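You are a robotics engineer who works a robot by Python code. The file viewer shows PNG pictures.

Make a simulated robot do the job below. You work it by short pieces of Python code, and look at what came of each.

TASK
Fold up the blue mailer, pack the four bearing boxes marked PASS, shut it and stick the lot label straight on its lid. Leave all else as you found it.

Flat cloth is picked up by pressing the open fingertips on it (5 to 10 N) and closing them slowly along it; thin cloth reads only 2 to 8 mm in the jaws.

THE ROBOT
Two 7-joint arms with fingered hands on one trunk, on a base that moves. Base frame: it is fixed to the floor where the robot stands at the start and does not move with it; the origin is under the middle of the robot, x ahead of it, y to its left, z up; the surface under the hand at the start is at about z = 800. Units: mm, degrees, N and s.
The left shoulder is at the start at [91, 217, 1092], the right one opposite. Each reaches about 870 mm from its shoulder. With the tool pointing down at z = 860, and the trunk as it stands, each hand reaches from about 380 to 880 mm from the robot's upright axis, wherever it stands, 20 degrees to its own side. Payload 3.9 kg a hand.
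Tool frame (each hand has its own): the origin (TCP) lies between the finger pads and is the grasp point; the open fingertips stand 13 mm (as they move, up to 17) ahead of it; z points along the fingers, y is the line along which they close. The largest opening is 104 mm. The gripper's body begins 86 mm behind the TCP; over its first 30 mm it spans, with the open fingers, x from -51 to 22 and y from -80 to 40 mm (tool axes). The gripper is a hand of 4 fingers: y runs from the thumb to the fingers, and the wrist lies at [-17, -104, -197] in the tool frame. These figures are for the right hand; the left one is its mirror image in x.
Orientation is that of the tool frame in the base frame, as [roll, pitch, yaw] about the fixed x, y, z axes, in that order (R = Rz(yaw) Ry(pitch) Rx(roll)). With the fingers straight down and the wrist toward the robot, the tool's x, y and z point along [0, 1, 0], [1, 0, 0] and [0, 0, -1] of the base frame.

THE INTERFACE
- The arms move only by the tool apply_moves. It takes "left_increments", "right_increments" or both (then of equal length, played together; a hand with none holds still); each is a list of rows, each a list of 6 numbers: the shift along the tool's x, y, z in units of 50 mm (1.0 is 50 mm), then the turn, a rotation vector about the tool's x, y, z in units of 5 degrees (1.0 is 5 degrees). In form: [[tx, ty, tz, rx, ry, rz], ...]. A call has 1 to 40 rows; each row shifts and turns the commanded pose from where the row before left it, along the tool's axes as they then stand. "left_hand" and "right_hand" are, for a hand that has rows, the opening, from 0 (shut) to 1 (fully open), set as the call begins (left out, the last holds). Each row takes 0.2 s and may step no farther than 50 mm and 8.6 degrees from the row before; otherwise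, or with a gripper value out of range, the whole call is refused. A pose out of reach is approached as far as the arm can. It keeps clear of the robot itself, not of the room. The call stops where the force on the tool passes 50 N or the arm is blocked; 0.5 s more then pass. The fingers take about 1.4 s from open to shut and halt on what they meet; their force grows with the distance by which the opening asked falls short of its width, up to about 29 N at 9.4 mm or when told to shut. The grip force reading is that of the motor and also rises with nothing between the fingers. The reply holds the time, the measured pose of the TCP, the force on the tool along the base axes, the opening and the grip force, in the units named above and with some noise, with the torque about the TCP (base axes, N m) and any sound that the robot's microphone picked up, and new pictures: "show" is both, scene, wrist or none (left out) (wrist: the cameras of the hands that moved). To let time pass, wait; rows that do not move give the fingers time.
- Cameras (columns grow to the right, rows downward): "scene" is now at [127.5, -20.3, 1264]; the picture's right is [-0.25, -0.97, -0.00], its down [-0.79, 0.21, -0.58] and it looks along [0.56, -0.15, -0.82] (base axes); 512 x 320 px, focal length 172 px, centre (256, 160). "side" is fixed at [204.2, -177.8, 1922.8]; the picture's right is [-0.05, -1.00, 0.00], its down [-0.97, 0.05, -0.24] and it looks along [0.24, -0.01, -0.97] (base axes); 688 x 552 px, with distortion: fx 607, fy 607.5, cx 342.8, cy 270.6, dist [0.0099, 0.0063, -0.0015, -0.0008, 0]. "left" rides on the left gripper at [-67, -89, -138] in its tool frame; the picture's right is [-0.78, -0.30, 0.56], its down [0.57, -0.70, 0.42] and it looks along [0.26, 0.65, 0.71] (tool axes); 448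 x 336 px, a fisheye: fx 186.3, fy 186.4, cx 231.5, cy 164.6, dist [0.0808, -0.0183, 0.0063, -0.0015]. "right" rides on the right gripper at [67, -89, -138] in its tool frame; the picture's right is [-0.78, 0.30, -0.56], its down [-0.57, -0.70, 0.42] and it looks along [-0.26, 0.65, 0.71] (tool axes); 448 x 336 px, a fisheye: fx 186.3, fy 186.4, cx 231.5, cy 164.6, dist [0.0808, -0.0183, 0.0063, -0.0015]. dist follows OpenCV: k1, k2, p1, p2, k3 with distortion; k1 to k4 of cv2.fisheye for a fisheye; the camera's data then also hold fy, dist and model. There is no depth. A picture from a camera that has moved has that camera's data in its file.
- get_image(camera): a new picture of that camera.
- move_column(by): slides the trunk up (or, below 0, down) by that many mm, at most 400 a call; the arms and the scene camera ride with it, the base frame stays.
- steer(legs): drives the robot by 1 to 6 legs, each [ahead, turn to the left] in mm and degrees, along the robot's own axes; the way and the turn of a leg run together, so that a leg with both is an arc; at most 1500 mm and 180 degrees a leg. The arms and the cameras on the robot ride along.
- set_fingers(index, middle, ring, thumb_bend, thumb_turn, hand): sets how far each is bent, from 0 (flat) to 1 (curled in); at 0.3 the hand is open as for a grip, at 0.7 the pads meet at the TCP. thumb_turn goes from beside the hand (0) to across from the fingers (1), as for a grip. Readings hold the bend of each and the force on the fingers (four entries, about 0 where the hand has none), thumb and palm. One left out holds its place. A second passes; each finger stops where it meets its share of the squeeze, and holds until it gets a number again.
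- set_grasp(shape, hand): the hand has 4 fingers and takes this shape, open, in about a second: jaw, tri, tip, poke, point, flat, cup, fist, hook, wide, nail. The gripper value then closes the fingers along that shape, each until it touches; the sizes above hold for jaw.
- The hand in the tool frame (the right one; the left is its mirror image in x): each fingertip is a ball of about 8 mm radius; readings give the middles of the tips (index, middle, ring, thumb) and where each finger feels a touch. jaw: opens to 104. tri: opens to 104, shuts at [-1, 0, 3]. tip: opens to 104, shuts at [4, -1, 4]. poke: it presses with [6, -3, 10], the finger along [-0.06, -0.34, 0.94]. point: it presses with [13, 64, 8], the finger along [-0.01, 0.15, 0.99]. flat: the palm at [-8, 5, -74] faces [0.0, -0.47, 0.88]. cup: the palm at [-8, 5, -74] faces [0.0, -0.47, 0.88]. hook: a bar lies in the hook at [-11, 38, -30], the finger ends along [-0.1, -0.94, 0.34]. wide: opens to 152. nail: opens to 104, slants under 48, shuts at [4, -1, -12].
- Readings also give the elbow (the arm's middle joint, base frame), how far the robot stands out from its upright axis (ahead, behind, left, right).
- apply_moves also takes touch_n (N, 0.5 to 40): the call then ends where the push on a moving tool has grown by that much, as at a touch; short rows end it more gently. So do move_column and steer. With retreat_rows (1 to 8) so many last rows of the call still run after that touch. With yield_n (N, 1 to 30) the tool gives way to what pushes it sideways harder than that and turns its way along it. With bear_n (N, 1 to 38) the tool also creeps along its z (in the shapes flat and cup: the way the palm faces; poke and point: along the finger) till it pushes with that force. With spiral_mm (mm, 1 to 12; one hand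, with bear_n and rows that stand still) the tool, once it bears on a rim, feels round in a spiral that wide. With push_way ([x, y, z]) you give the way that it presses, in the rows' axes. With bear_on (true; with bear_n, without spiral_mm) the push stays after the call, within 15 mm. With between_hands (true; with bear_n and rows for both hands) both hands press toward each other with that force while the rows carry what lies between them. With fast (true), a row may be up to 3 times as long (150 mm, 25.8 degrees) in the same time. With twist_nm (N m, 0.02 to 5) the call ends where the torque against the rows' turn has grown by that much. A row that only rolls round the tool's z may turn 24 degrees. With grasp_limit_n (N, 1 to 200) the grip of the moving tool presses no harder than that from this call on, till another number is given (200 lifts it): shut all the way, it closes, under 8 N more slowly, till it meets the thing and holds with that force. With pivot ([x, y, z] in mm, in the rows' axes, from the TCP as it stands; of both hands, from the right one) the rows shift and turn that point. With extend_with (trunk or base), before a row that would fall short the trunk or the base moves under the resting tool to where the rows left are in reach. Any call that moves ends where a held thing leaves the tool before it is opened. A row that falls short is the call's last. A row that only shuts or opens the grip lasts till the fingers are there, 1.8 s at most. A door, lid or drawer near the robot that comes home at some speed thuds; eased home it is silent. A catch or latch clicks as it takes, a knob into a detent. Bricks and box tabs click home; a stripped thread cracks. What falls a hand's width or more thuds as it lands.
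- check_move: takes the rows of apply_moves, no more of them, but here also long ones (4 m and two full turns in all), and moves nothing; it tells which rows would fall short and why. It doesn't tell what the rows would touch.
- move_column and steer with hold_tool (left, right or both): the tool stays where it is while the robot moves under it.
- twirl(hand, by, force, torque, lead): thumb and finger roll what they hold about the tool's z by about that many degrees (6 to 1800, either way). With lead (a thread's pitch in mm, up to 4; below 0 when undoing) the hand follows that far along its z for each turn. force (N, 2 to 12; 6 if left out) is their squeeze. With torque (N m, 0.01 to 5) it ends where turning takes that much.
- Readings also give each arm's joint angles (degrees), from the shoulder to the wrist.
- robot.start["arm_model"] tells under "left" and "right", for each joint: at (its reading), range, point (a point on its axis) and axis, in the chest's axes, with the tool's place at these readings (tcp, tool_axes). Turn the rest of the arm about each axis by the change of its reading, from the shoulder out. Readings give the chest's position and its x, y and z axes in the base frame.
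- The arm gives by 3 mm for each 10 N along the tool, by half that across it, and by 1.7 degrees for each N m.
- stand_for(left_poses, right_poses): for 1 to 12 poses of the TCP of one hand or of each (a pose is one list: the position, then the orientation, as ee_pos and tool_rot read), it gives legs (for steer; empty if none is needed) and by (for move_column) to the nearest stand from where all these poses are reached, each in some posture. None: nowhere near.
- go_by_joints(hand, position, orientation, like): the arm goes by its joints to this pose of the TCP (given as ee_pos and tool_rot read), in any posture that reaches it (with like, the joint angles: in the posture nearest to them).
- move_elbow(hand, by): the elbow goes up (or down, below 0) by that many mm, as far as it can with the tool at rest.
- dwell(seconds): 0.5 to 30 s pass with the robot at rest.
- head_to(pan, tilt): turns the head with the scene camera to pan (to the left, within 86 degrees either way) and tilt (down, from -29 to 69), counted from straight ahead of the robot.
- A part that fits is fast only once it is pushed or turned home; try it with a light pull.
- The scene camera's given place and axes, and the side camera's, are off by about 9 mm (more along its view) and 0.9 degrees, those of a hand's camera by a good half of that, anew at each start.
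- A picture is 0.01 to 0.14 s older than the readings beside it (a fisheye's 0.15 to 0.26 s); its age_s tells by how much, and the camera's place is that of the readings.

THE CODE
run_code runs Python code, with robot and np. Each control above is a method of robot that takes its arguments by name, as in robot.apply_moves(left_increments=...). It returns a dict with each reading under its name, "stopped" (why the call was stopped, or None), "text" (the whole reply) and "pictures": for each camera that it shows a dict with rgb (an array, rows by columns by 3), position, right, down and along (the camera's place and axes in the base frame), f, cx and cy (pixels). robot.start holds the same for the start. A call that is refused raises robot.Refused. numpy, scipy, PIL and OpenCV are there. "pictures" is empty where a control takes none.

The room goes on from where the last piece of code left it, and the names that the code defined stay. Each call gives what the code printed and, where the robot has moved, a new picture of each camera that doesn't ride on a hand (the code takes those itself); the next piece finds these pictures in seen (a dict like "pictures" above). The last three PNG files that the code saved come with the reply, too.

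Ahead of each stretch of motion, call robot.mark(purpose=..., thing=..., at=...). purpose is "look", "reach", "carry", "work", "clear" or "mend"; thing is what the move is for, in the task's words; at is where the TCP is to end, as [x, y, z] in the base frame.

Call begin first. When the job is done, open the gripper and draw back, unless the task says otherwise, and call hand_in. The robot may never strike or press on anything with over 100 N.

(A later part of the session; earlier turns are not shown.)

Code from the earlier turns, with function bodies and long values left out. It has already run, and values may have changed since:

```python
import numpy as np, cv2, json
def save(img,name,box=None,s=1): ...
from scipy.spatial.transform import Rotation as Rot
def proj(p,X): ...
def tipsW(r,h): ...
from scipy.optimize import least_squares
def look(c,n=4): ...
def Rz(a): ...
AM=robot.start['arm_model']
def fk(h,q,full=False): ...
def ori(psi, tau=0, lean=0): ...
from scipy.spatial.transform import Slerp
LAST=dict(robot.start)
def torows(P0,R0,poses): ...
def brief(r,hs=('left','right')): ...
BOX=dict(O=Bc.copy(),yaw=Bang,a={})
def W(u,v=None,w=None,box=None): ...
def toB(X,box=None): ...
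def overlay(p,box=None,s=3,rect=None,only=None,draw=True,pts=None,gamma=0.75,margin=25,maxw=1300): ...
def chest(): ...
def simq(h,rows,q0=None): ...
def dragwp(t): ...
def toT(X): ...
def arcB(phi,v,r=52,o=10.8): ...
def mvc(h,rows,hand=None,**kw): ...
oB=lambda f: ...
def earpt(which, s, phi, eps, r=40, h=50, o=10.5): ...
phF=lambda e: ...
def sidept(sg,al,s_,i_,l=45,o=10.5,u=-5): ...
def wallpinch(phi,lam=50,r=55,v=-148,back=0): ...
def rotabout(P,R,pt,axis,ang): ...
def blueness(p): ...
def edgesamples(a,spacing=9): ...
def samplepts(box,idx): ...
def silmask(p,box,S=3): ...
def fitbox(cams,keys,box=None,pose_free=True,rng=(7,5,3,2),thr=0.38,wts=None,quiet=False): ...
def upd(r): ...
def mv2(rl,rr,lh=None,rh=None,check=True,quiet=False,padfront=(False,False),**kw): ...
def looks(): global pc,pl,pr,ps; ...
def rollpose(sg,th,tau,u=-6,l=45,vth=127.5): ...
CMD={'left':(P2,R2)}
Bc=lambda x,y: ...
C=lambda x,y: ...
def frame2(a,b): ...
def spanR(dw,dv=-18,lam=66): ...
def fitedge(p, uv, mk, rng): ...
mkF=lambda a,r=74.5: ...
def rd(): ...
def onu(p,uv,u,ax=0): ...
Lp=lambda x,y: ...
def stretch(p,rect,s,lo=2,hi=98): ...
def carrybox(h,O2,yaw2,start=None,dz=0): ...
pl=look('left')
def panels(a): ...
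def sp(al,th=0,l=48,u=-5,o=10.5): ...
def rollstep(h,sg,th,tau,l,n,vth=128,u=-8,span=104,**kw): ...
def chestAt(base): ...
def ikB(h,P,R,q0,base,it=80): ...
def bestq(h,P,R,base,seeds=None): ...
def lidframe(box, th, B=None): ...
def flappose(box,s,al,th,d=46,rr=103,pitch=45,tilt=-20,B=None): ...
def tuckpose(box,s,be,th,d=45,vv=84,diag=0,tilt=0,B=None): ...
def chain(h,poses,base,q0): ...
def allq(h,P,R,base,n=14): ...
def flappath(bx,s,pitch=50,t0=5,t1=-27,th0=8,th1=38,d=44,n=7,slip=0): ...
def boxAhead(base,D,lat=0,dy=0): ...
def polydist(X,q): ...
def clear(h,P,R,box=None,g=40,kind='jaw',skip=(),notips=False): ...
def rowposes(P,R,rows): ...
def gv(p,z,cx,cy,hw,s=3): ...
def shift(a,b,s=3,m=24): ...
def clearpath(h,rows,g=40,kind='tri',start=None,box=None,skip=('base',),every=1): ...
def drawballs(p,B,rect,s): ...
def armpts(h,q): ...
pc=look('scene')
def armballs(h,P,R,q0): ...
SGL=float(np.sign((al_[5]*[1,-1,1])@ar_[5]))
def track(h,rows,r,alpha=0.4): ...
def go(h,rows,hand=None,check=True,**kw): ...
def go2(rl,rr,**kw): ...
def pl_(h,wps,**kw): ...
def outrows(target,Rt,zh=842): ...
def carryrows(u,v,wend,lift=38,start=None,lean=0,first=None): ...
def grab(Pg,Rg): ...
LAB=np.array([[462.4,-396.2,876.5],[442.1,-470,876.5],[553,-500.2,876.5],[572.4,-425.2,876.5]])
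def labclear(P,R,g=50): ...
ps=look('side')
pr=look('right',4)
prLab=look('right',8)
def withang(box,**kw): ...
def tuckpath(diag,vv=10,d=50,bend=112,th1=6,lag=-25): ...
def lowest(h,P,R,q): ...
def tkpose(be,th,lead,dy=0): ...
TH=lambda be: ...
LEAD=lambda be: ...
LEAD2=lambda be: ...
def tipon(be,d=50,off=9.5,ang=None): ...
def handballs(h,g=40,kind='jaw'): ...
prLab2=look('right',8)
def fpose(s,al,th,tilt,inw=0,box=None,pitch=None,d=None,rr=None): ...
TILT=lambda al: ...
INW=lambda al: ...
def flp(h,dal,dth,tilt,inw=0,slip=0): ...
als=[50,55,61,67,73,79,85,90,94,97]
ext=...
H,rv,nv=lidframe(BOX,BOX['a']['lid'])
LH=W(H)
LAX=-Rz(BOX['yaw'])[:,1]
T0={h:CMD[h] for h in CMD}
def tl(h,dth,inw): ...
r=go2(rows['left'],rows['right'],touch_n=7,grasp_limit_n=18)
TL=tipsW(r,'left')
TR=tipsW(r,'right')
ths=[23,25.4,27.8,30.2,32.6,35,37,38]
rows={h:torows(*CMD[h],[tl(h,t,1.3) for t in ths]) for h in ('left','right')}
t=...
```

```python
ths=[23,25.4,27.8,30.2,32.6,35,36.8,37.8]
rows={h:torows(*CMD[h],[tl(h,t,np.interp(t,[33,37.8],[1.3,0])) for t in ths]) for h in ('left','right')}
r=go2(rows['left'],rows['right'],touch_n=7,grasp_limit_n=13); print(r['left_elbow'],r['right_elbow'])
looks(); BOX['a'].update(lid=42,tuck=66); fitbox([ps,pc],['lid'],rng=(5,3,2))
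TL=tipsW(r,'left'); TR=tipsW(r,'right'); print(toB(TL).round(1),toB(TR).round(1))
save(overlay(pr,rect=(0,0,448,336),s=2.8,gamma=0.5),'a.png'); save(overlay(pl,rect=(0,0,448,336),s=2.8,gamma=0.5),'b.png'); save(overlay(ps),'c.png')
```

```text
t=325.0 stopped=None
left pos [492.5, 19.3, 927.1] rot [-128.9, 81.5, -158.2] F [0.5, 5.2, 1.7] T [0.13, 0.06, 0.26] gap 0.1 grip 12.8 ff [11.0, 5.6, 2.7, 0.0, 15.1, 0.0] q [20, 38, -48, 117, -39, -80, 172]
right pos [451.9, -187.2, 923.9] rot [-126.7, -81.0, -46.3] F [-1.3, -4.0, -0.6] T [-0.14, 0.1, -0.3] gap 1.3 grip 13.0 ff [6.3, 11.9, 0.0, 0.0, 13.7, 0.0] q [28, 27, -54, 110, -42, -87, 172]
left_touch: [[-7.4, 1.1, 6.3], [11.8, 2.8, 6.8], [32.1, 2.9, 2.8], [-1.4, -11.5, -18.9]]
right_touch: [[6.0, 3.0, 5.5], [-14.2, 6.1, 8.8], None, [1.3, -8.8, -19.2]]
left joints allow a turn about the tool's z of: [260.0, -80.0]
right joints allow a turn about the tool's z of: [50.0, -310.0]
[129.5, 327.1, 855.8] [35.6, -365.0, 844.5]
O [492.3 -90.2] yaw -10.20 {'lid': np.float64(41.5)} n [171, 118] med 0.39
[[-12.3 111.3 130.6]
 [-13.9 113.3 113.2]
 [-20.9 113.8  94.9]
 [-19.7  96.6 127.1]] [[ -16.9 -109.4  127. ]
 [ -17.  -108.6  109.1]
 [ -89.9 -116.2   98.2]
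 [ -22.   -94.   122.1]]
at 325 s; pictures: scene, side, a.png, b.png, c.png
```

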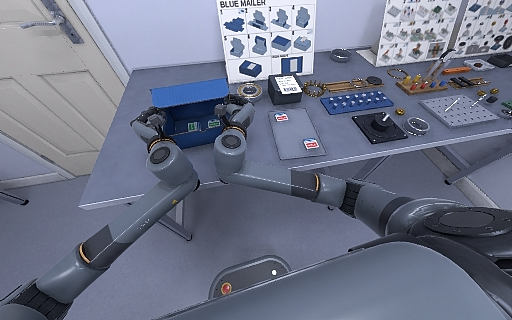

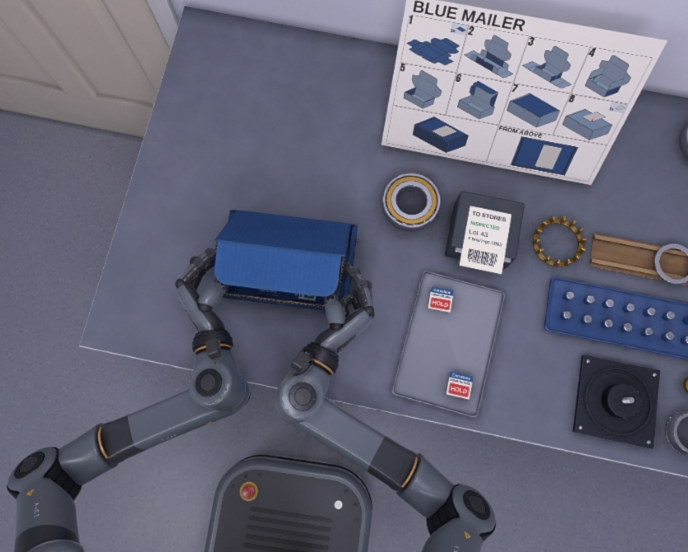

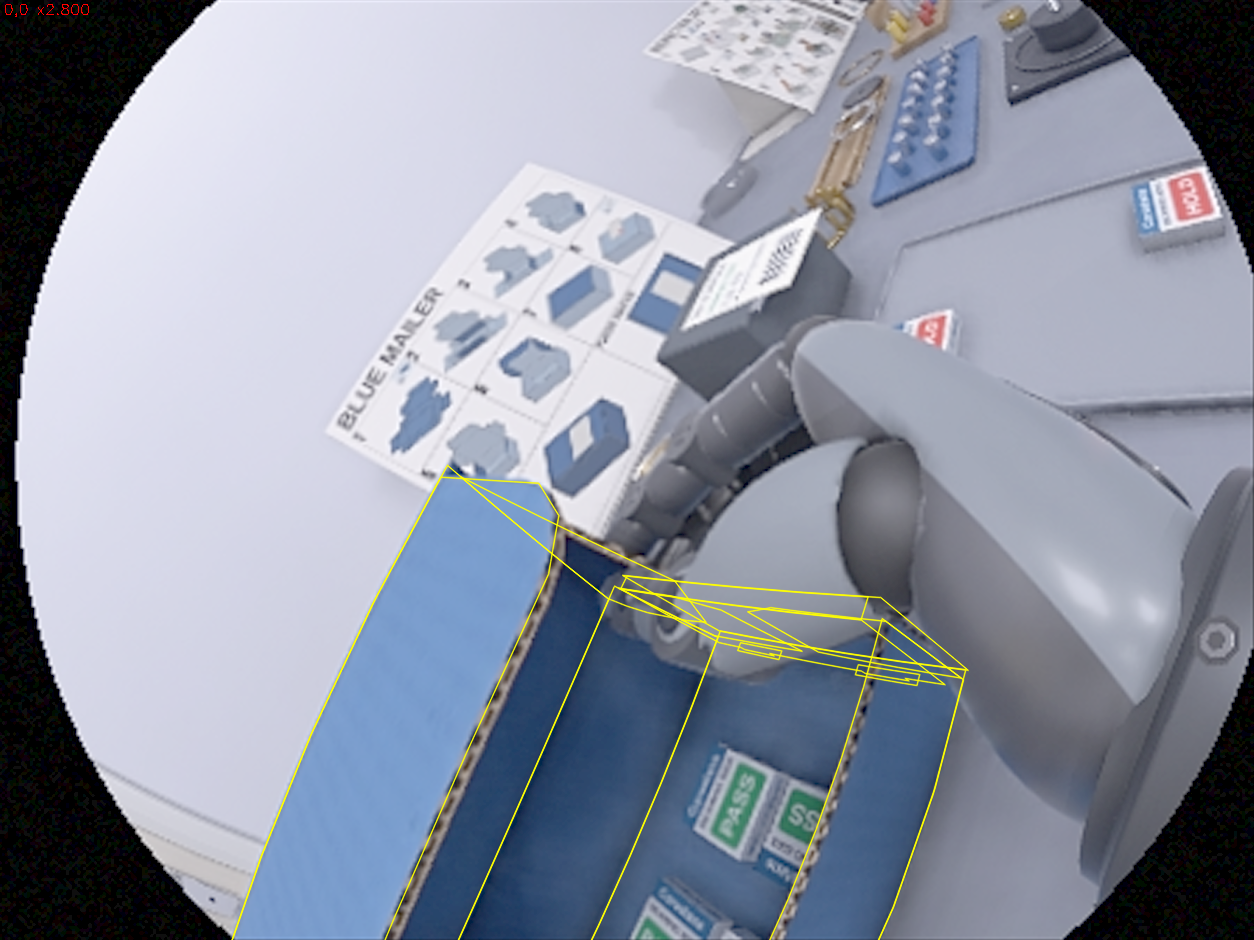

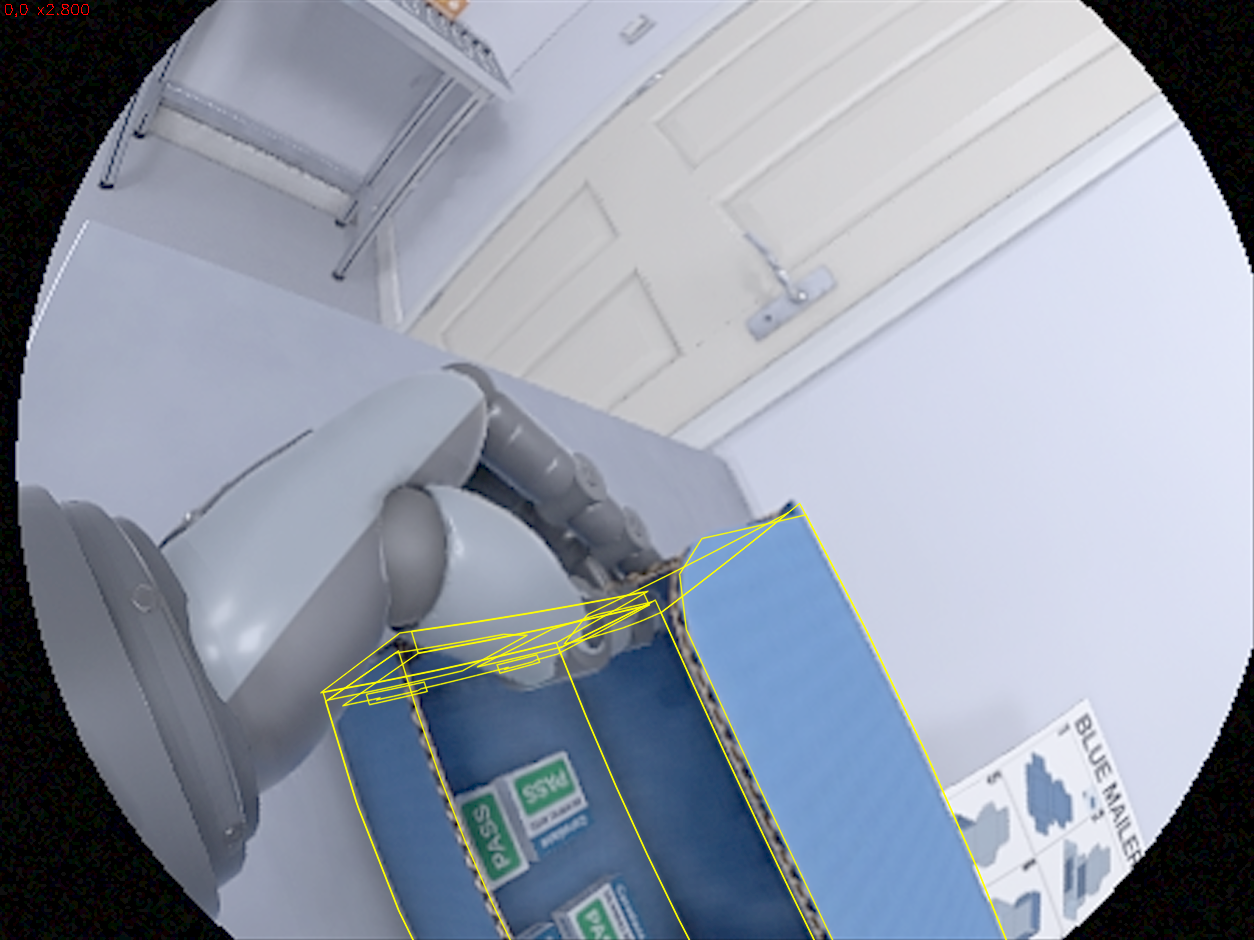

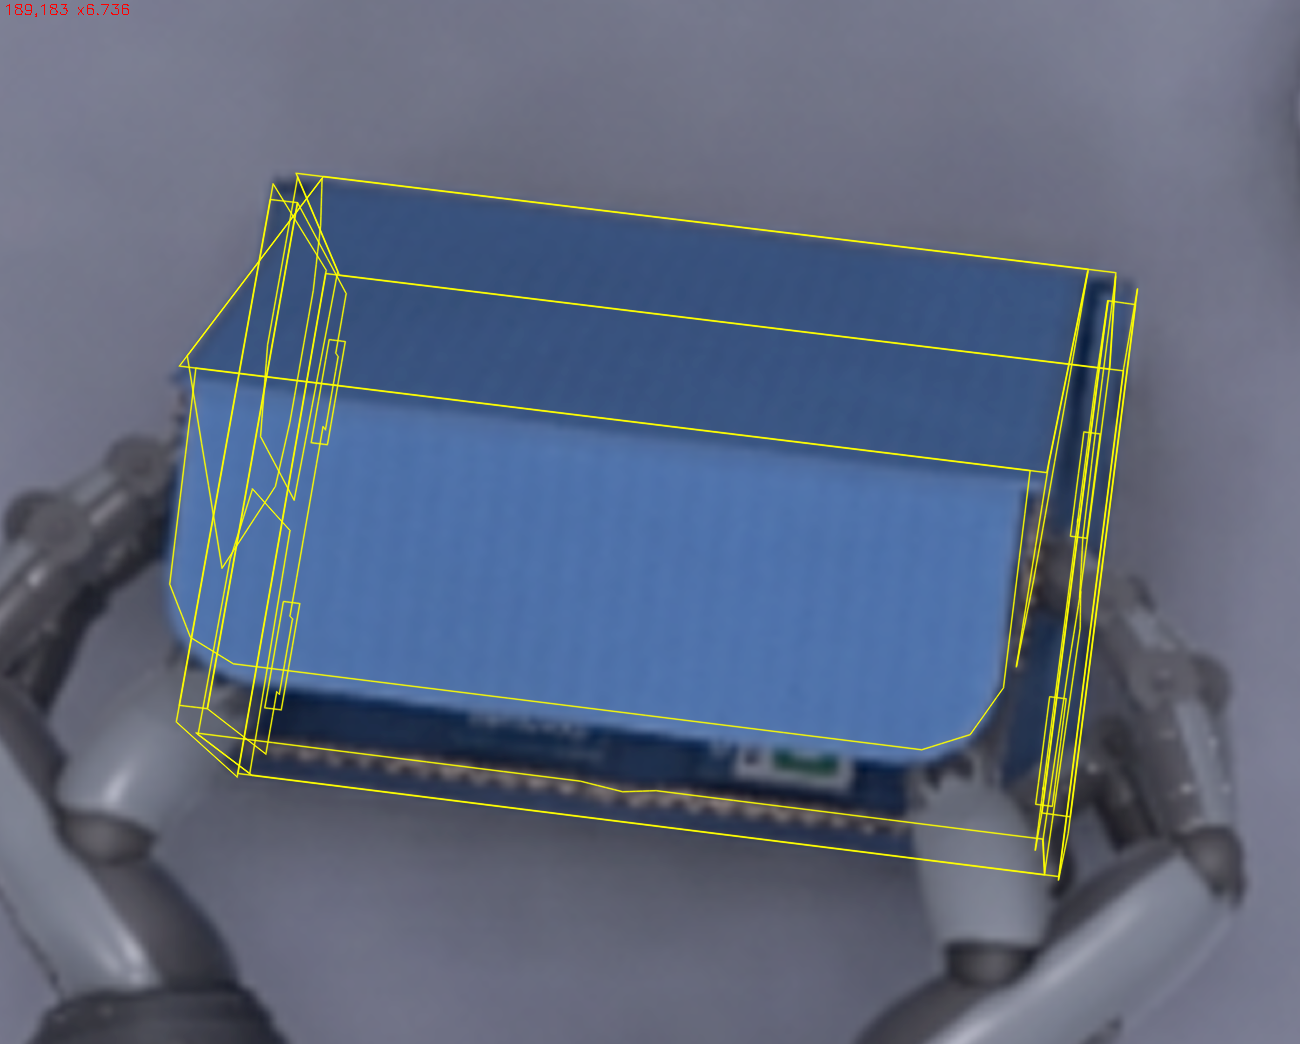

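```python
BOX['O'][:2]=(491,-88.6); BOX['yaw']=-10.3; BOX['a'].update(lid=42,tuck=66.5,dL=91,dR=91)
def vpose(A,be,d,f,v=0,offs=(12.5,12.5),box=None,gap=None):
    box=box or BOX; H=lidframe(box,0)[0]; a=np.radians(A); t=np.radians(A+be)
    ra=np.array([np.cos(a),0,np.sin(a)]); na=np.array([np.sin(a),0,-np.cos(a)]); rt=np.array([np.cos(t),0,np.sin(t)]); nt=np.array([np.sin(t),0,-np.cos(t)])
    C=H+ra*144.5; Th=C+rt*d+nt*offs[0]; Fi=C-ra*f+na*offs[1]; y=Fi-Th; L=np.linalg.norm(y); tau=np.degrees(np.arctan2(y[2],y[0]))
    R=ori(box['yaw'],tau); return W((Th+Fi)/2+np.array([0,v,0]),box=box)-R@np.array([0,0,3.5]),R,L-16,tau,C+rt*69
for S in ((128.3,66.5,47,44),(136,84,47,40),(144,98,47,37),(151,105,47,35),(156,102,47,35)):
    P,R,g,tau,tip=vpose(*S); print(S,toB(P).round(),round(g,1),round(tau,1),tip.round())
P0,R0=CMD['left']; Pv,Rv,g,tau,_=vpose(128.3,66.5,47,44,offs=(15,15)); print(g)
sl=Slerp([0,1],Rot.from_matrix([R0,Rv])); print(np.degrees(Rot.from_matrix(R0.T@Rv).magnitude()))
wps=[(P0-R0[:,2]*52+np.array([0,0,3.]),R0),(W(-92,165,165),sl(0.12).as_matrix()),(W(-70,150,235),sl(0.5).as_matrix()),(W(-35,50,258),sl(0.9).as_matrix()),(Pv-Rv[:,2]*38,Rv),(Pv,Rv)]
rl=[[0.]*6]*2+pl_('left',wps,step=28,astep=7.5,blend=25); print(len(rl))
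clearpath('left',rl[:8],g=30,kind='jaw',start=CMD['left'])
clearpath('left',rl,g=80,kind='jaw',start=CMD['left'])
PR,RR_=CMD['right']; rr=torows(PR,RR_,[(PR-Rz(BOX['yaw'])[:,1]*1.0,RR_),(PR-Rz(BOX['yaw'])[:,1]*2.0,RR_)]); rr+=[[0.]*6]*(len(rl)-2)
print(robot.check_move(left_increments=rl,right_increments=rr)['text'][:300]); print(simq('left',rl))
```

```text
(128.3, 66.5, 47, 44) [-15.   0. 178.] 73.8 -17.4 [-77.   0. 170.]
(136, 84, 47, 40) [-29.  -0. 159.] 65.5 1.3 [-78.   0. 130.]
(144, 98, 47, 37) [-37.   0. 139.] 58.4 18.8 [-70.   0.  98.]
(151, 105, 47, 35) [-43.   0. 123.] 54.4 31.3 [-64.   0.  77.]
(156, 102, 47, 35) [-48.   0. 113.] 55.6 34.5 [-68.   0.  66.]
76.56545290295858
117.52594993649345
24
0:(7, 'sL')/(82, 'tuck') 1:(7, 'sL')/(82, 'tuck') 2:(9, 'oL')/(90, 'tuck') 3:(6, 'dL')/(108, 'tuck') 4:(23, 'tuck')/(130, 'tuck') 5:(29, 'tuck')/(149, 'tuck') 6:(42, 'tuck')/(166, 'tuck') 7:(45, 'tuck')/(172, 'tuck')
0:(15, 'tuck')/(82, 'tuck') 1:(15, 'tuck')/(82, 'tuck') 2:(18, 'tuck')/(90, 'tuck') 3:(22, 'tuck')/(108, 'tuck') 4:(19, 'tuck')/(130, 'tuck') 5:(22, 'tuck')/(149, 'tuck') 6:(34, 'tuck')/(166, 'tuck') 7:(39, 'tuck')/(172, 'tuck') 8:(41, 'tuck')/(172, 'tuck') 9:(45, 'tuck')/(178, 'tuck') 10:(50, 'tuck')/(184, 'tuck') 11:(58, 'tuck')/(191, 'tuck') 12:(63, 'tuck')/(196, 'tuck') 13:(61, 'lid')/(197, 'tuck') 14:(52, 'lid')/(195, 'tuck') 15:(44, 'lid')/(195, 'tuck') 16:(41, 'lid')/(197, 'tuck') 17:(39, 'lid')/(201, 'tuck') 18:(42, 'tuck')/(203, 'tuck') 19:(40, 'tuck')/(194, 'lid') 20:(38, 'lid')/(177, 'lid') 21:(30, 'lid')/(156, 'lid') 22:(15, 'lid')/(137, 'lid') 23:(7, 'lid')/(128, 'lid')
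every row is in reach
left fingertips at the last pose, as now bent (base frame): [[479.0, -92.0, 975.0], [485.0, -75.0, 975.0], [490.0, -57.0, 979.0], [467.0, -84.0, 981.0]]
right fingertips at the last pose, as now bent (base frame): [[457.0, -194.0, 930.0], [457.0, -193.0, 912.0], [385.0, -188.0,
([(21, 0), (21, 0), (21, 0), (21, 0), (19, 0), (11, 0), (5, 0), (2, 0), (2, 4), (2, 1), (3, 0), (3, 0), (4, 0), (7, 0), (11, 0), (16, 0), (21, 0), (27, 0), (35, 0), (35, 0), (34, 0), (34, 0), (35, 0), (36, 0)], array([102.,  50., -83.,  94.,  91., -79.,  68.]))
at 325 s; pictures: scene, side
```

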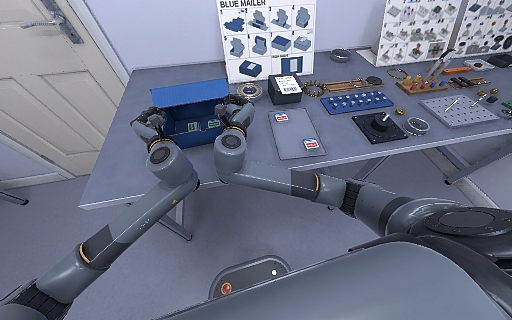

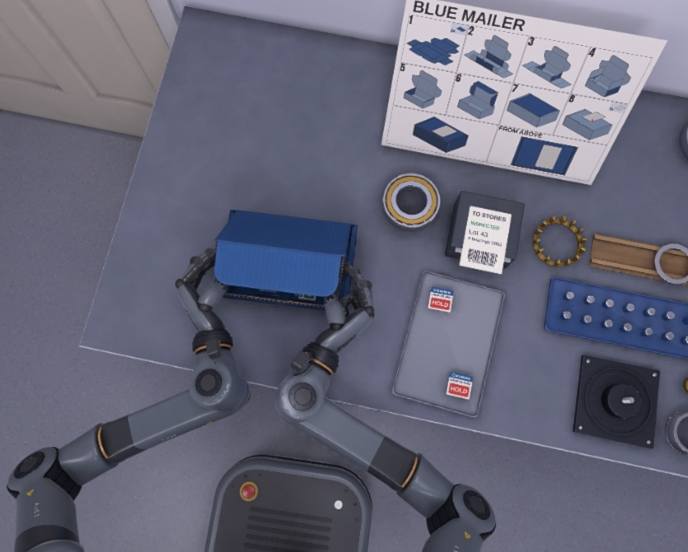

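```python
wps=[(P0-R0[:,2]*45+np.array([0,0,3.]),R0),(W(-80,165,165),sl(0.2).as_matrix()),(W(-60,145,232),sl(0.55).as_matrix()),(W(-28,50,245),sl(0.92).as_matrix()),(Pv-Rv[:,2]*22,Rv)]
rl=[[0.]*6]*2+pl_('left',wps,step=28,astep=7.5,blend=25); print(len(rl))
clearpath('left',rl,g=78,kind='jaw',start=CMD['left'])
rr=torows(PR,RR_,[(PR-Rz(BOX['yaw'])[:,1]*1.0,RR_),(PR-Rz(BOX['yaw'])[:,1]*2.0,RR_)])
robot.mark(purpose='reach',thing='lid of the blue mailer',at=[float(x) for x in Pv])
r=go2(rl,rr,lh=0.75,rh=0.0,grasp_limit_n=5)
looks(); fitbox([ps,pc,pl],['lid','tuck'],rng=(9,7,5,3,2))
TL=tipsW(r,'left'); TR=tipsW(r,'right'); print(toB(TL).round(1),toB(TR).round(1))
save(overlay(pr,rect=(0,0,448,336),s=2.8,gamma=0.5),'a.png'); save(overlay(pl,rect=(0,0,448,336),s=2.8,gamma=0.6),'b.png'); save(overlay(pc,gamma=0.6),'c.png')
```

```text
22
0:(15, 'tuck')/(82, 'tuck') 1:(15, 'tuck')/(82, 'tuck') 2:(18, 'tuck')/(90, 'tuck') 3:(21, 'tuck')/(108, 'tuck') 4:(17, 'tuck')/(128, 'tuck') 5:(18, 'tuck')/(142, 'tuck') 6:(26, 'tuck')/(155, 'tuck') 7:(33, 'tuck')/(163, 'tuck') 8:(34, 'tuck')/(167, 'tuck') 9:(37, 'tuck')/(171, 'tuck') 10:(43, 'tuck')/(177, 'tuck') 11:(51, 'tuck')/(185, 'tuck') 12:(56, 'tuck')/(190, 'tuck') 13:(50, 'lid')/(189, 'tuck') 14:(41, 'lid')/(187, 'tuck') 15:(34, 'lid')/(187, 'tuck') 16:(31, 'lid')/(189, 'tuck') 17:(33, 'lid')/(191, 'lid') 18:(33, 'lid')/(185, 'lid') 19:(29, 'lid')/(168, 'lid') 20:(26, 'lid')/(154, 'lid') 21:(24, 'lid')/(148, 'lid')
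t=331.3 stopped=None
left pos [487.1, -87.4, 1004.2] rot [-162.5, 0.1, 79.9] F [0.5, -0.3, 0.5] T [0.0, -0.02, 0.01] gap 79.9 grip 0.0 ff [0.0, 0.0, 0.0, 0.0, 0.0, 0.0] q [81, 38, -50, 89, 69, -102, 61]
right pos [452.0, -187.2, 923.7] rot [-124.9, -81.1, -47.5] F [-1.5, -2.4, 1.4] T [-0.07, 0.06, -0.14] gap 1.8 grip 5.3 ff [1.6, 6.4, 0.0, 0.0, 5.6, 0.0] q [25, 25, -52, 109, -45, -84, 170]
right_touch: [[7.3, 2.3, 6.0], [-13.5, 3.6, 8.0], None, [0.7, -8.6, -18.5]]
left joints allow a turn about the tool's z of: [100.0, -80.0]
right joints allow a turn about the tool's z of: [50.0, -300.0]
O [492.2 -89.1] yaw -9.79 {'lid': np.float64(41.6), 'tuck': np.float64(55.9)} n [105, 135, 122] med 0.6
[[ 37.3 -10.3 184.7]
 [ 37.7  11.1 184.5]
 [ 40.5  34.2 187.9]
 [-52.7   1.  213.5]] [[ -17.  -111.1  126.6]
 [ -17.3 -109.4  108.9]
 [ -87.4 -115.5   98. ]
 [ -23.1  -94.4  122.5]]
at 331 s; pictures: scene, side, a.png, b.png, c.png
```

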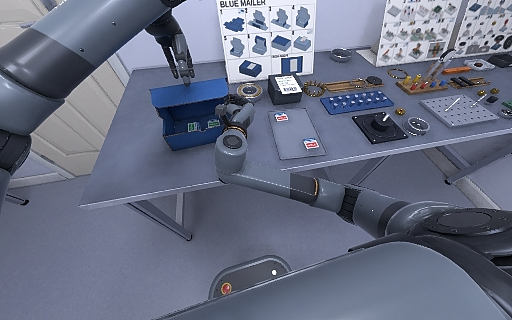

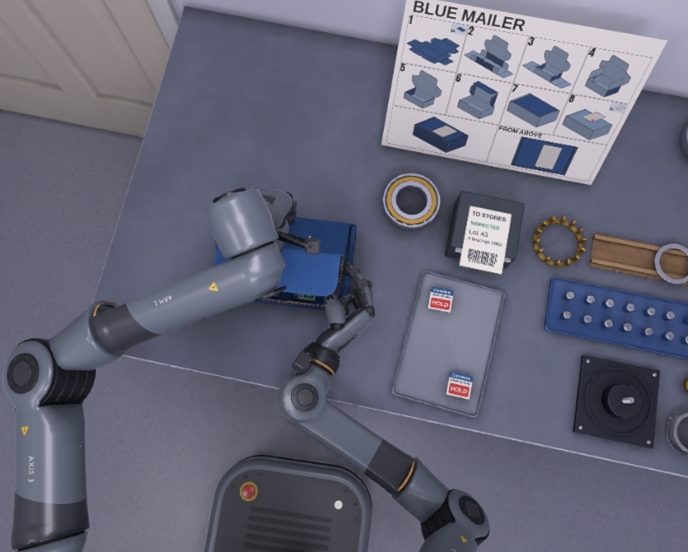

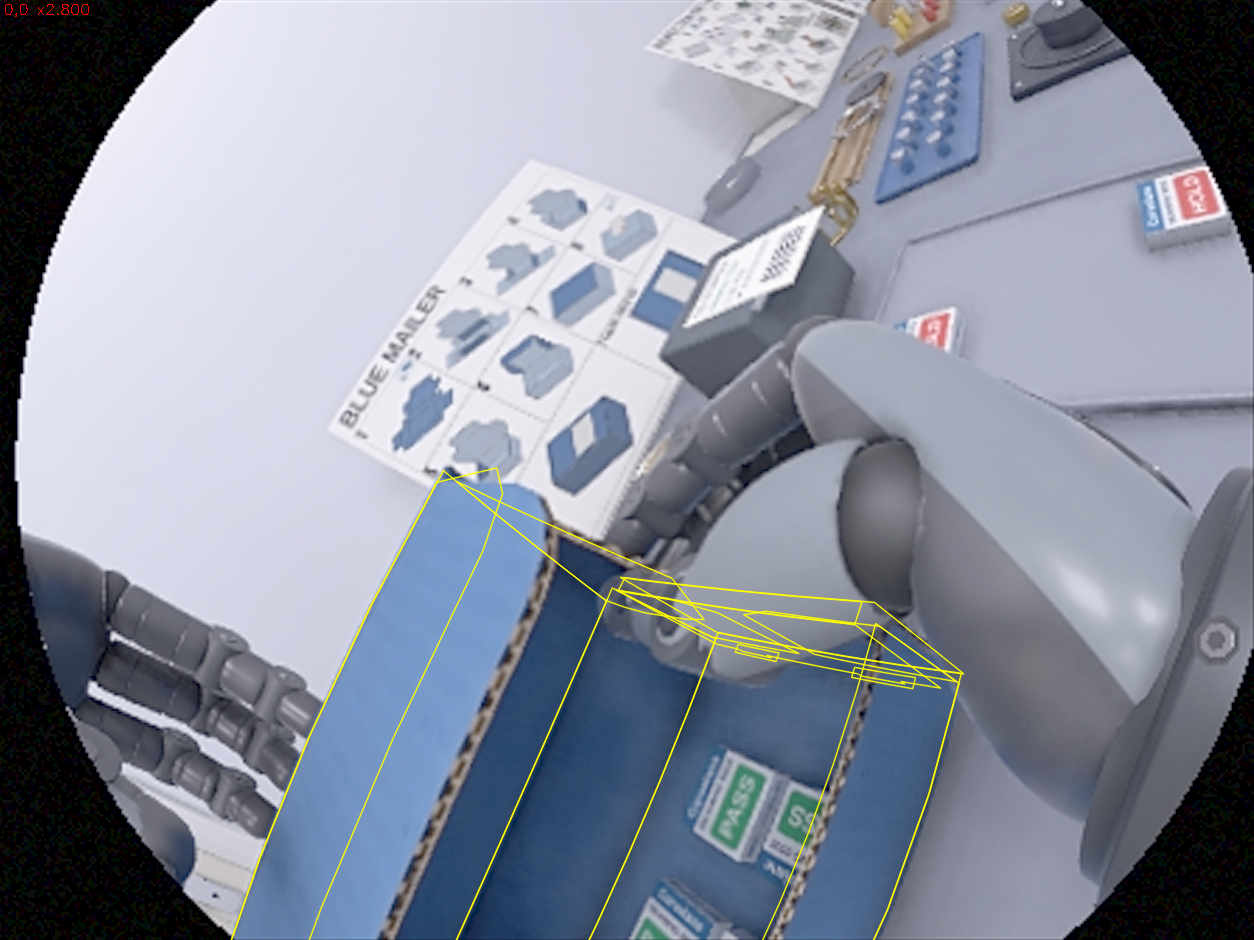

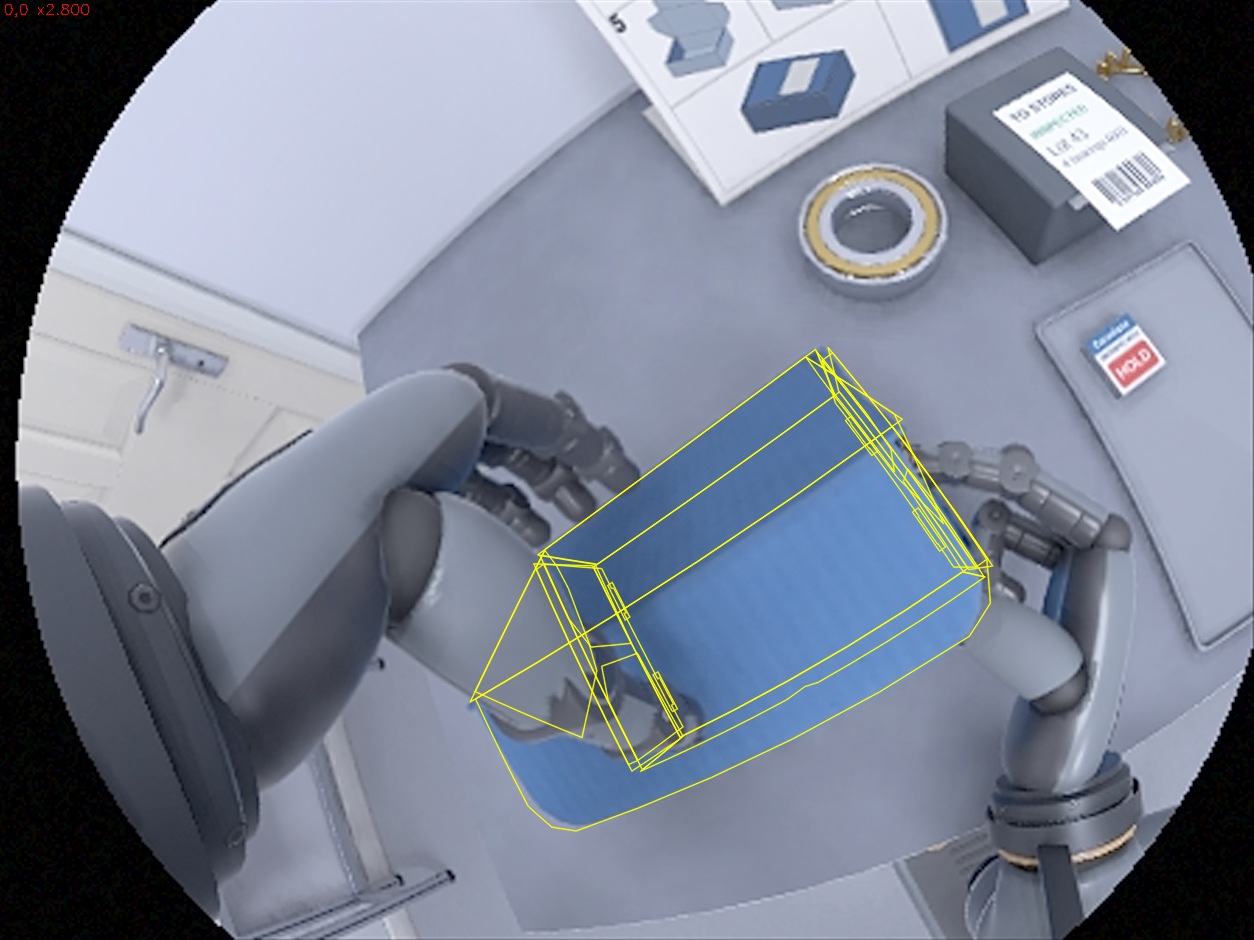

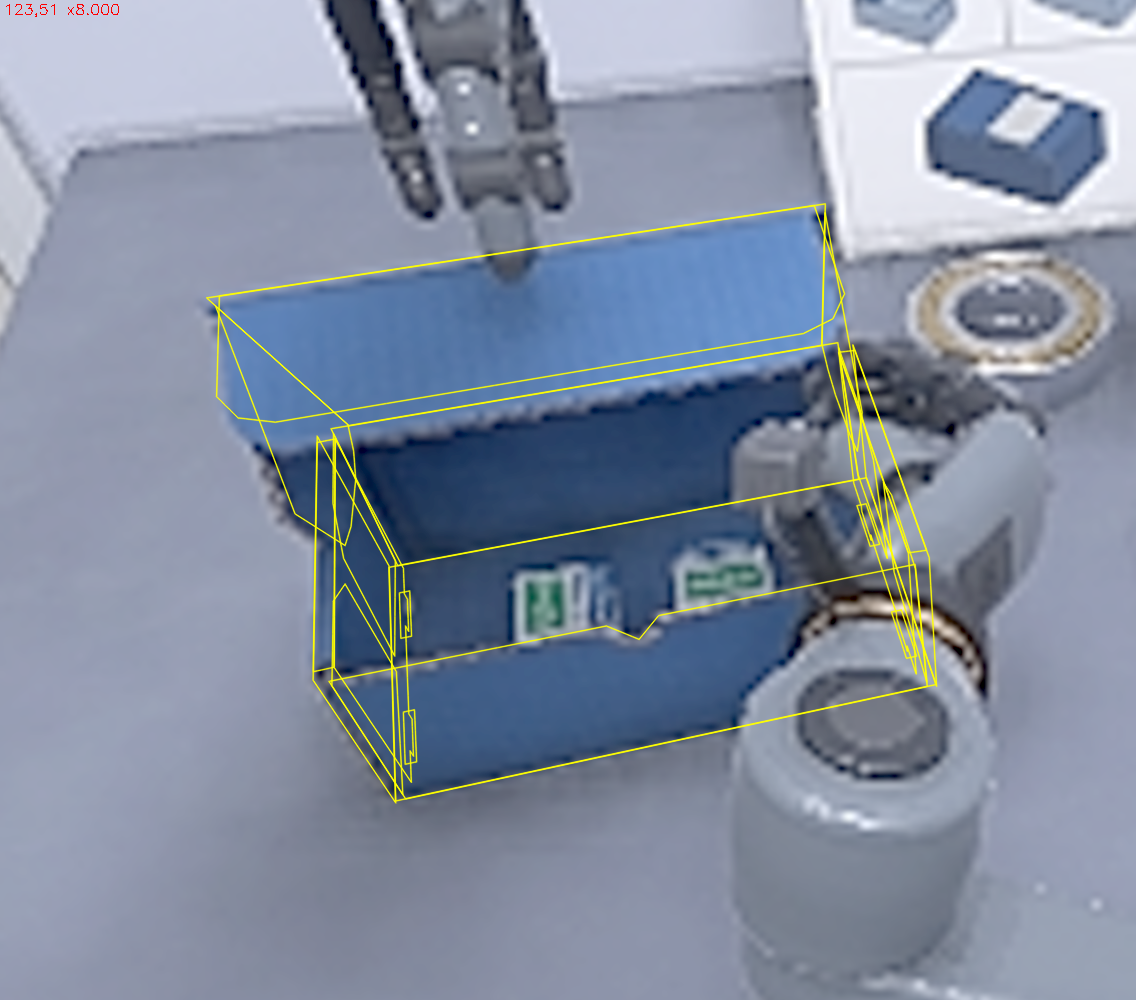

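```python
BOX['a'].update(tuck=66.5,dL=89,dR=90)
pc=look('scene',16)
a=stretch(pc,(140,80,200,155),14,1,70); b=overlay(pc,rect=(140,80,200,155),s=14,only=['dL','sL','iL','F','lid'],gamma=0.55)
save(np.hstack([a,b]),'a.png')
```

```text
at 331 s; pictures: a.png
```

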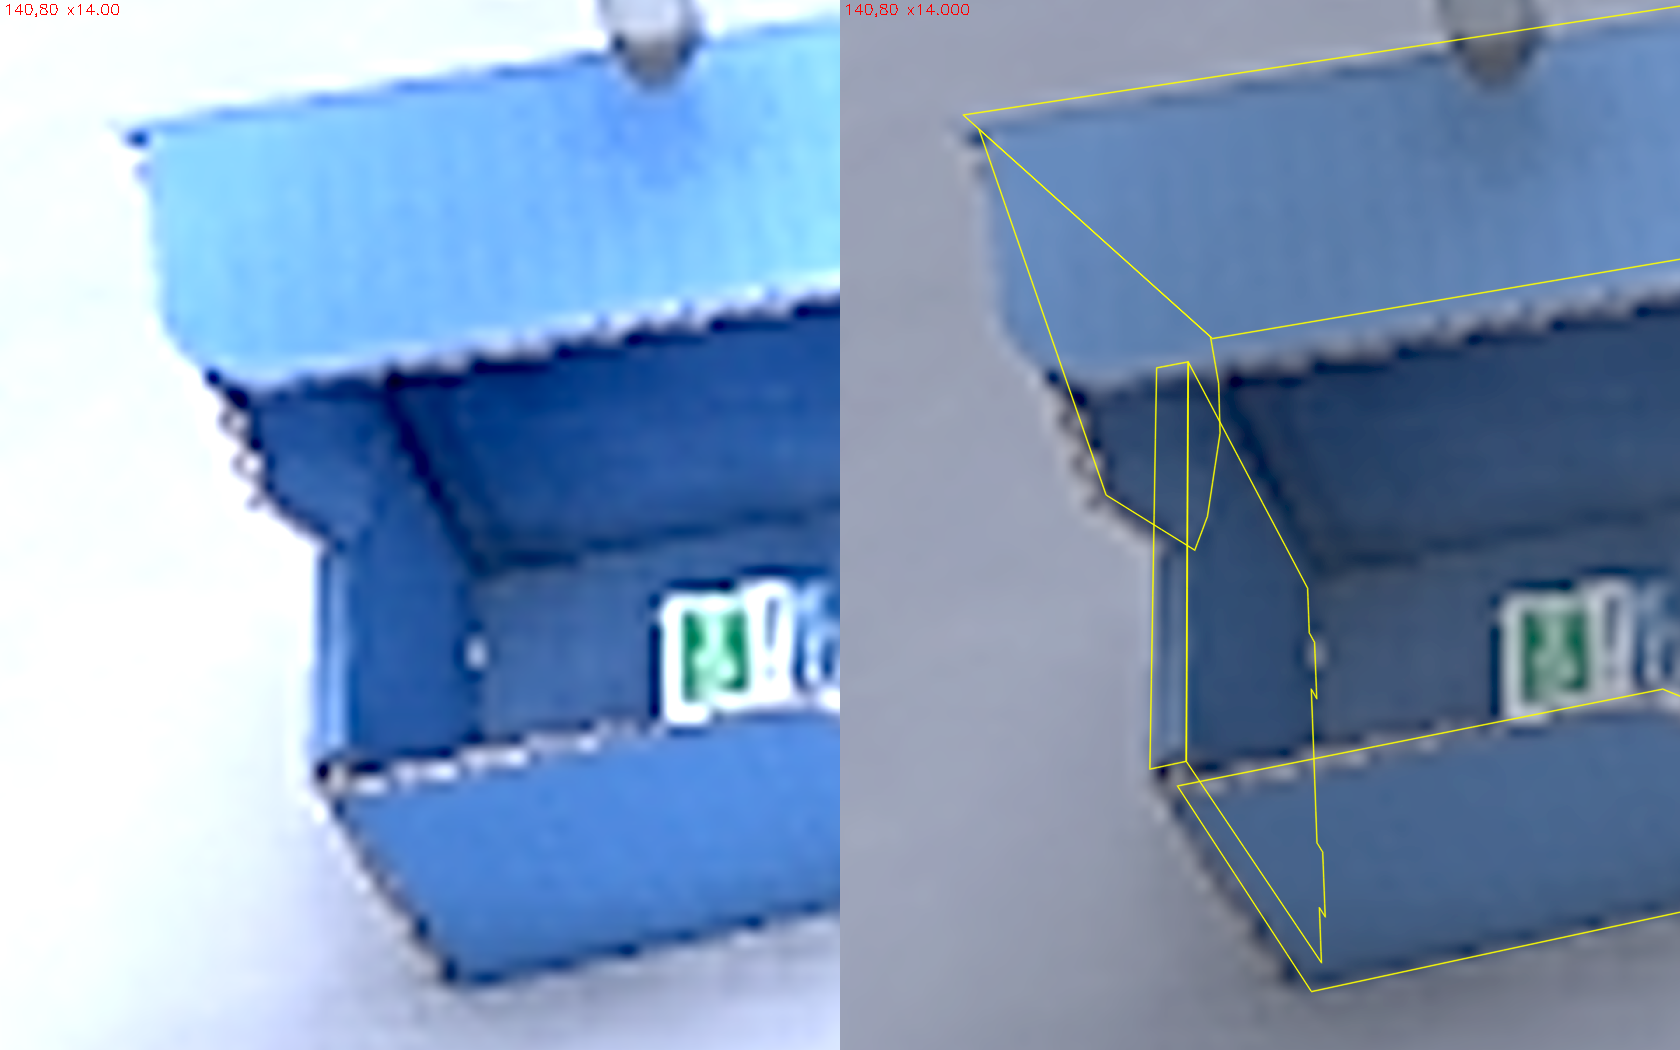

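```python
BOX['O'][:2]=(491.3,-88.6); BOX['yaw']=-10.0; BOX['a'].update(lid=42.4)
Pv,Rv,g,tau,_=vpose(128.7,66.5,47,50,offs=(10.5,10.5)); print(toB(Pv).round(1),g,tau)
robot.mark(purpose='reach',thing='lid of the blue mailer',at=[float(x) for x in Pv])
r=go('left',pl_('left',[(Pv,Rv)],step=5,ease=False),check=False,touch_n=1.5)
print(toB(tipsW(r,'left')).round(1)); brief(r,('right',))
pl=look('left'); pr=look('right'); prLab3=look('left',8)
save(overlay(pl,rect=(100,80,400,336),s=4,gamma=0.6,only=['lid','tuck']),'b.png')
```

```text
[-14.7   0.  173.1] 76.6485176663563 -19.067281421034156
t=333.3 stopped=stopped in row 6 (left hand): the force on the tool changed by as much as was asked; the commanded pose now lies on the row's line, as far along as the tool got
left pos [474.4, -84.3, 976.1] rot [-160.8, 0.1, 80.2] F [0.9, -0.2, 0.5] T [0.0, -0.06, 0.01] gap 80.0 grip 5.0 ff [1.6, 0.4, 0.0, 0.0, 0.8, 0.0] q [79, 39, -52, 92, 70, -100, 64]
left_touch: [[-10.9, 41.5, 10.4], [11.4, 45.2, 11.4], None, [-0.8, -38.8, 11.4]]
right_touch: [[6.8, 2.4, 5.5], [-13.0, 3.5, 6.6], None, [0.9, -8.1, -17.7]]
left joints allow a turn about the tool's z of: [110.0, -80.0]
stopped in row 6 (left hand): the force on the tool changed by as much as was asked; the commanded pose now lies on the row's line, as far along as the tool got
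[[ 23.4  -9.9 154.3]
 [ 25.   12.9 154.2]
 [ 22.1  34.3 160. ]
 [-60.3   1.1 184.6]]
t=333.3 stopped=stopped in row 6 (left hand): the force on the tool changed by as much as was asked; the commanded pose now lies on the row's line, as far along as the tool got
right pos [451.4, -188.3, 924.8] rot [-126.4, -81.1, -46.2] F [-1.7, -1.1, -0.2] T [-0.1, 0.05, -0.11] gap 0.0 grip 5.0 ff [1.6, 5.5, 0.1, 0.1, 5.2, 0.0] q [25, 25, -52, 110, -44, -85, 170]
left_touch: [[-10.9, 41.5, 10.4], [11.4, 45.2, 11.4], None, [-0.8, -38.8, 11.4]]
right_touch: [[6.8, 2.4, 5.5], [-13.0, 3.5, 6.6], None, [0.9, -8.1, -17.7]]
left joints allow a turn about the tool's z of: [110.0, -80.0]
stopped in row 6 (left hand): the force on the tool changed by as much as was asked; the commanded pose now lies on the row's line, as far along as the tool got
at 333 s; pictures: scene, side, b.png
```

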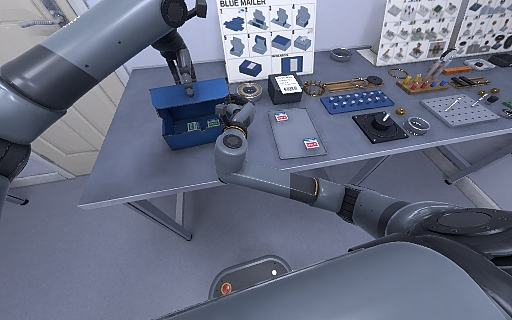

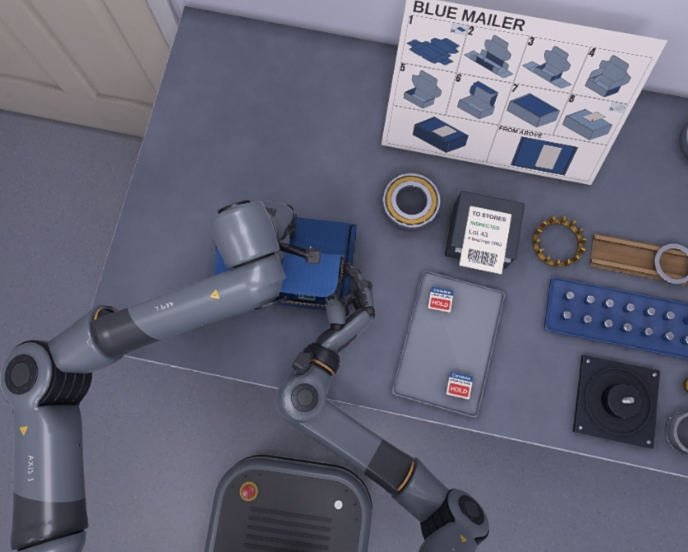

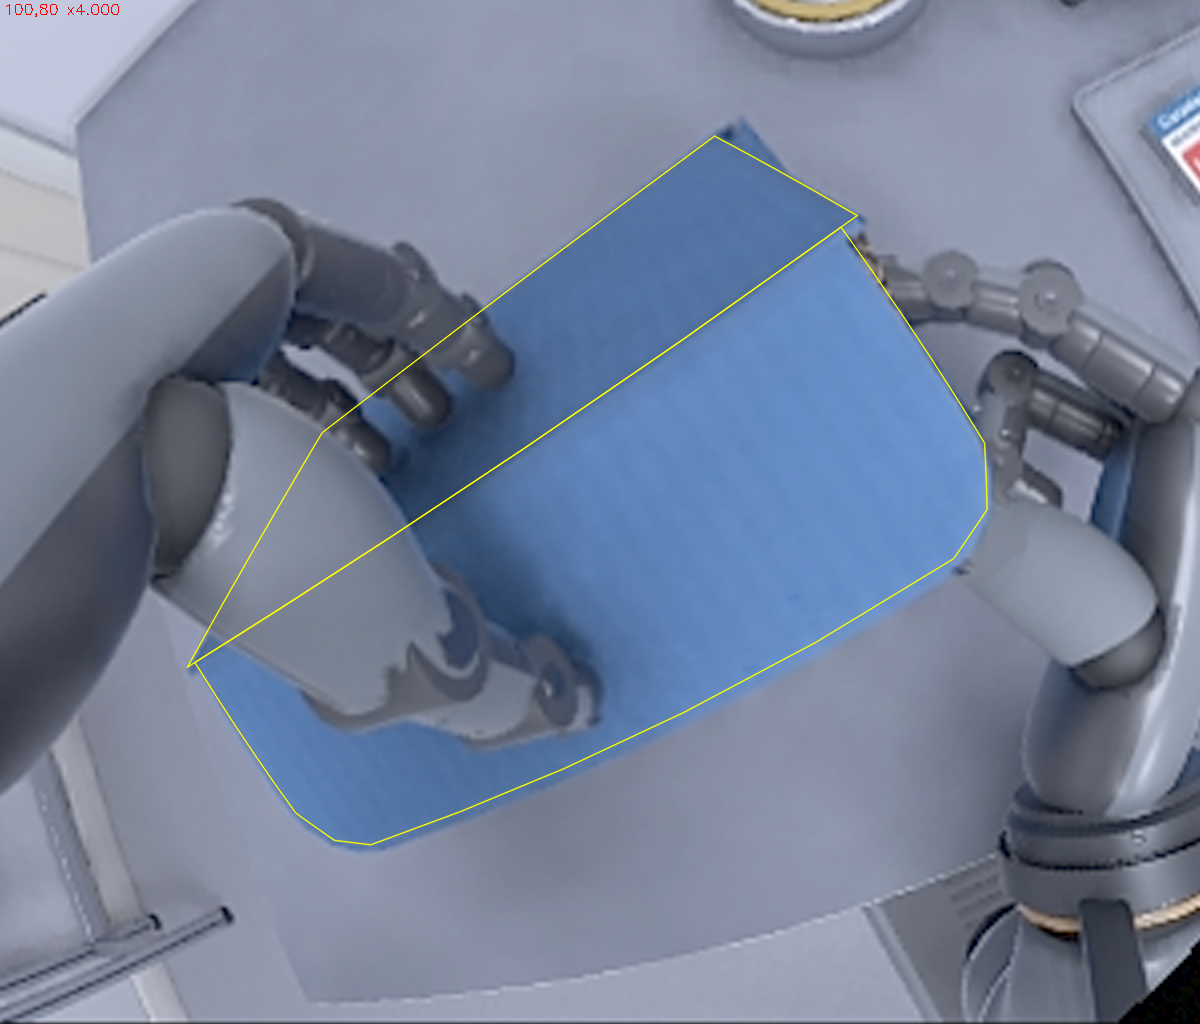

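```python
ps=look('side',8)
def crop(p,X,hw,s):
    c=proj(p,np.array(X,float))[0]; rect=(int(c[0]-hw),int(c[1]-hw),int(c[0]+hw),int(c[1]+hw)); im=overlay(p,rect=rect,s=s,draw=False,gamma=0.8)
    for q in LAB:
        uv=(proj(p,q)[0]-rect[:2])*s; cv2.drawMarker(im,(int(uv[0]),int(uv[1])),(255,0,0),0,9,1)
    return im
c0=(495,-440,865)
ims=[crop(ps,c0,55,7),crop(prLab2,c0,55,7),crop(prLab3,c0,55,7),crop(pr,c0,55,7)]
save(np.vstack([np.hstack(ims[:2]),np.hstack(ims[2:])]),'a.png')
print(prLab2['position'],prLab3['position'],pr['position'],prLab['position'])
```

```text
Traceback (most recent call last):
  File "code158", line 10, in <module>
    save(np.vstack([np.hstack(ims[:2]),np.hstack(ims[2:])]),'a.png')
                                       ~~~~~~~~~^^^^^^^^^
ValueError: all the input array dimensions except for the concatenation axis must match exactly, but along dimension 0, the array at index 0 has size 763 and the array at index 1 has size 770
at 333 s; pictures: none, as the robot has not moved
```

```python
def crop(p,X,hw,s,pts=None):
    c=np.round(proj(p,np.array(X,float))[0]).astype(int); rect=(c[0]-hw,c[1]-hw,c[0]+hw,c[1]+hw); im=overlay(p,rect=rect,s=s,draw=False,gamma=0.8)
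    for q in (LAB if pts is None else pts):
        uv=(proj(p,q)[0]-rect[:2])*s; cv2.drawMarker(im,(int(uv[0]),int(uv[1])),(255,0,0),0,9,1)
    return im
ims=[crop(ps,c0,55,7),crop(prLab2,c0,55,7),crop(prLab3,c0,55,7),crop(pr,c0,55,7)]
save(np.vstack([np.hstack(ims[:2]),np.hstack(ims[2:])]),'a.png')
print(prLab2['position'],prLab3['position'],pr['position'],prLab['position'])
```

```text
[ 444.2303962  -315.47786871 1171.75725282] [ 425.43116768 -154.41402817 1135.33184746] [ 319.56862897 -134.7080723  1005.8114323 ] [ 378.39989139 -535.3969028   940.96801311]
at 333 s; pictures: a.png
```

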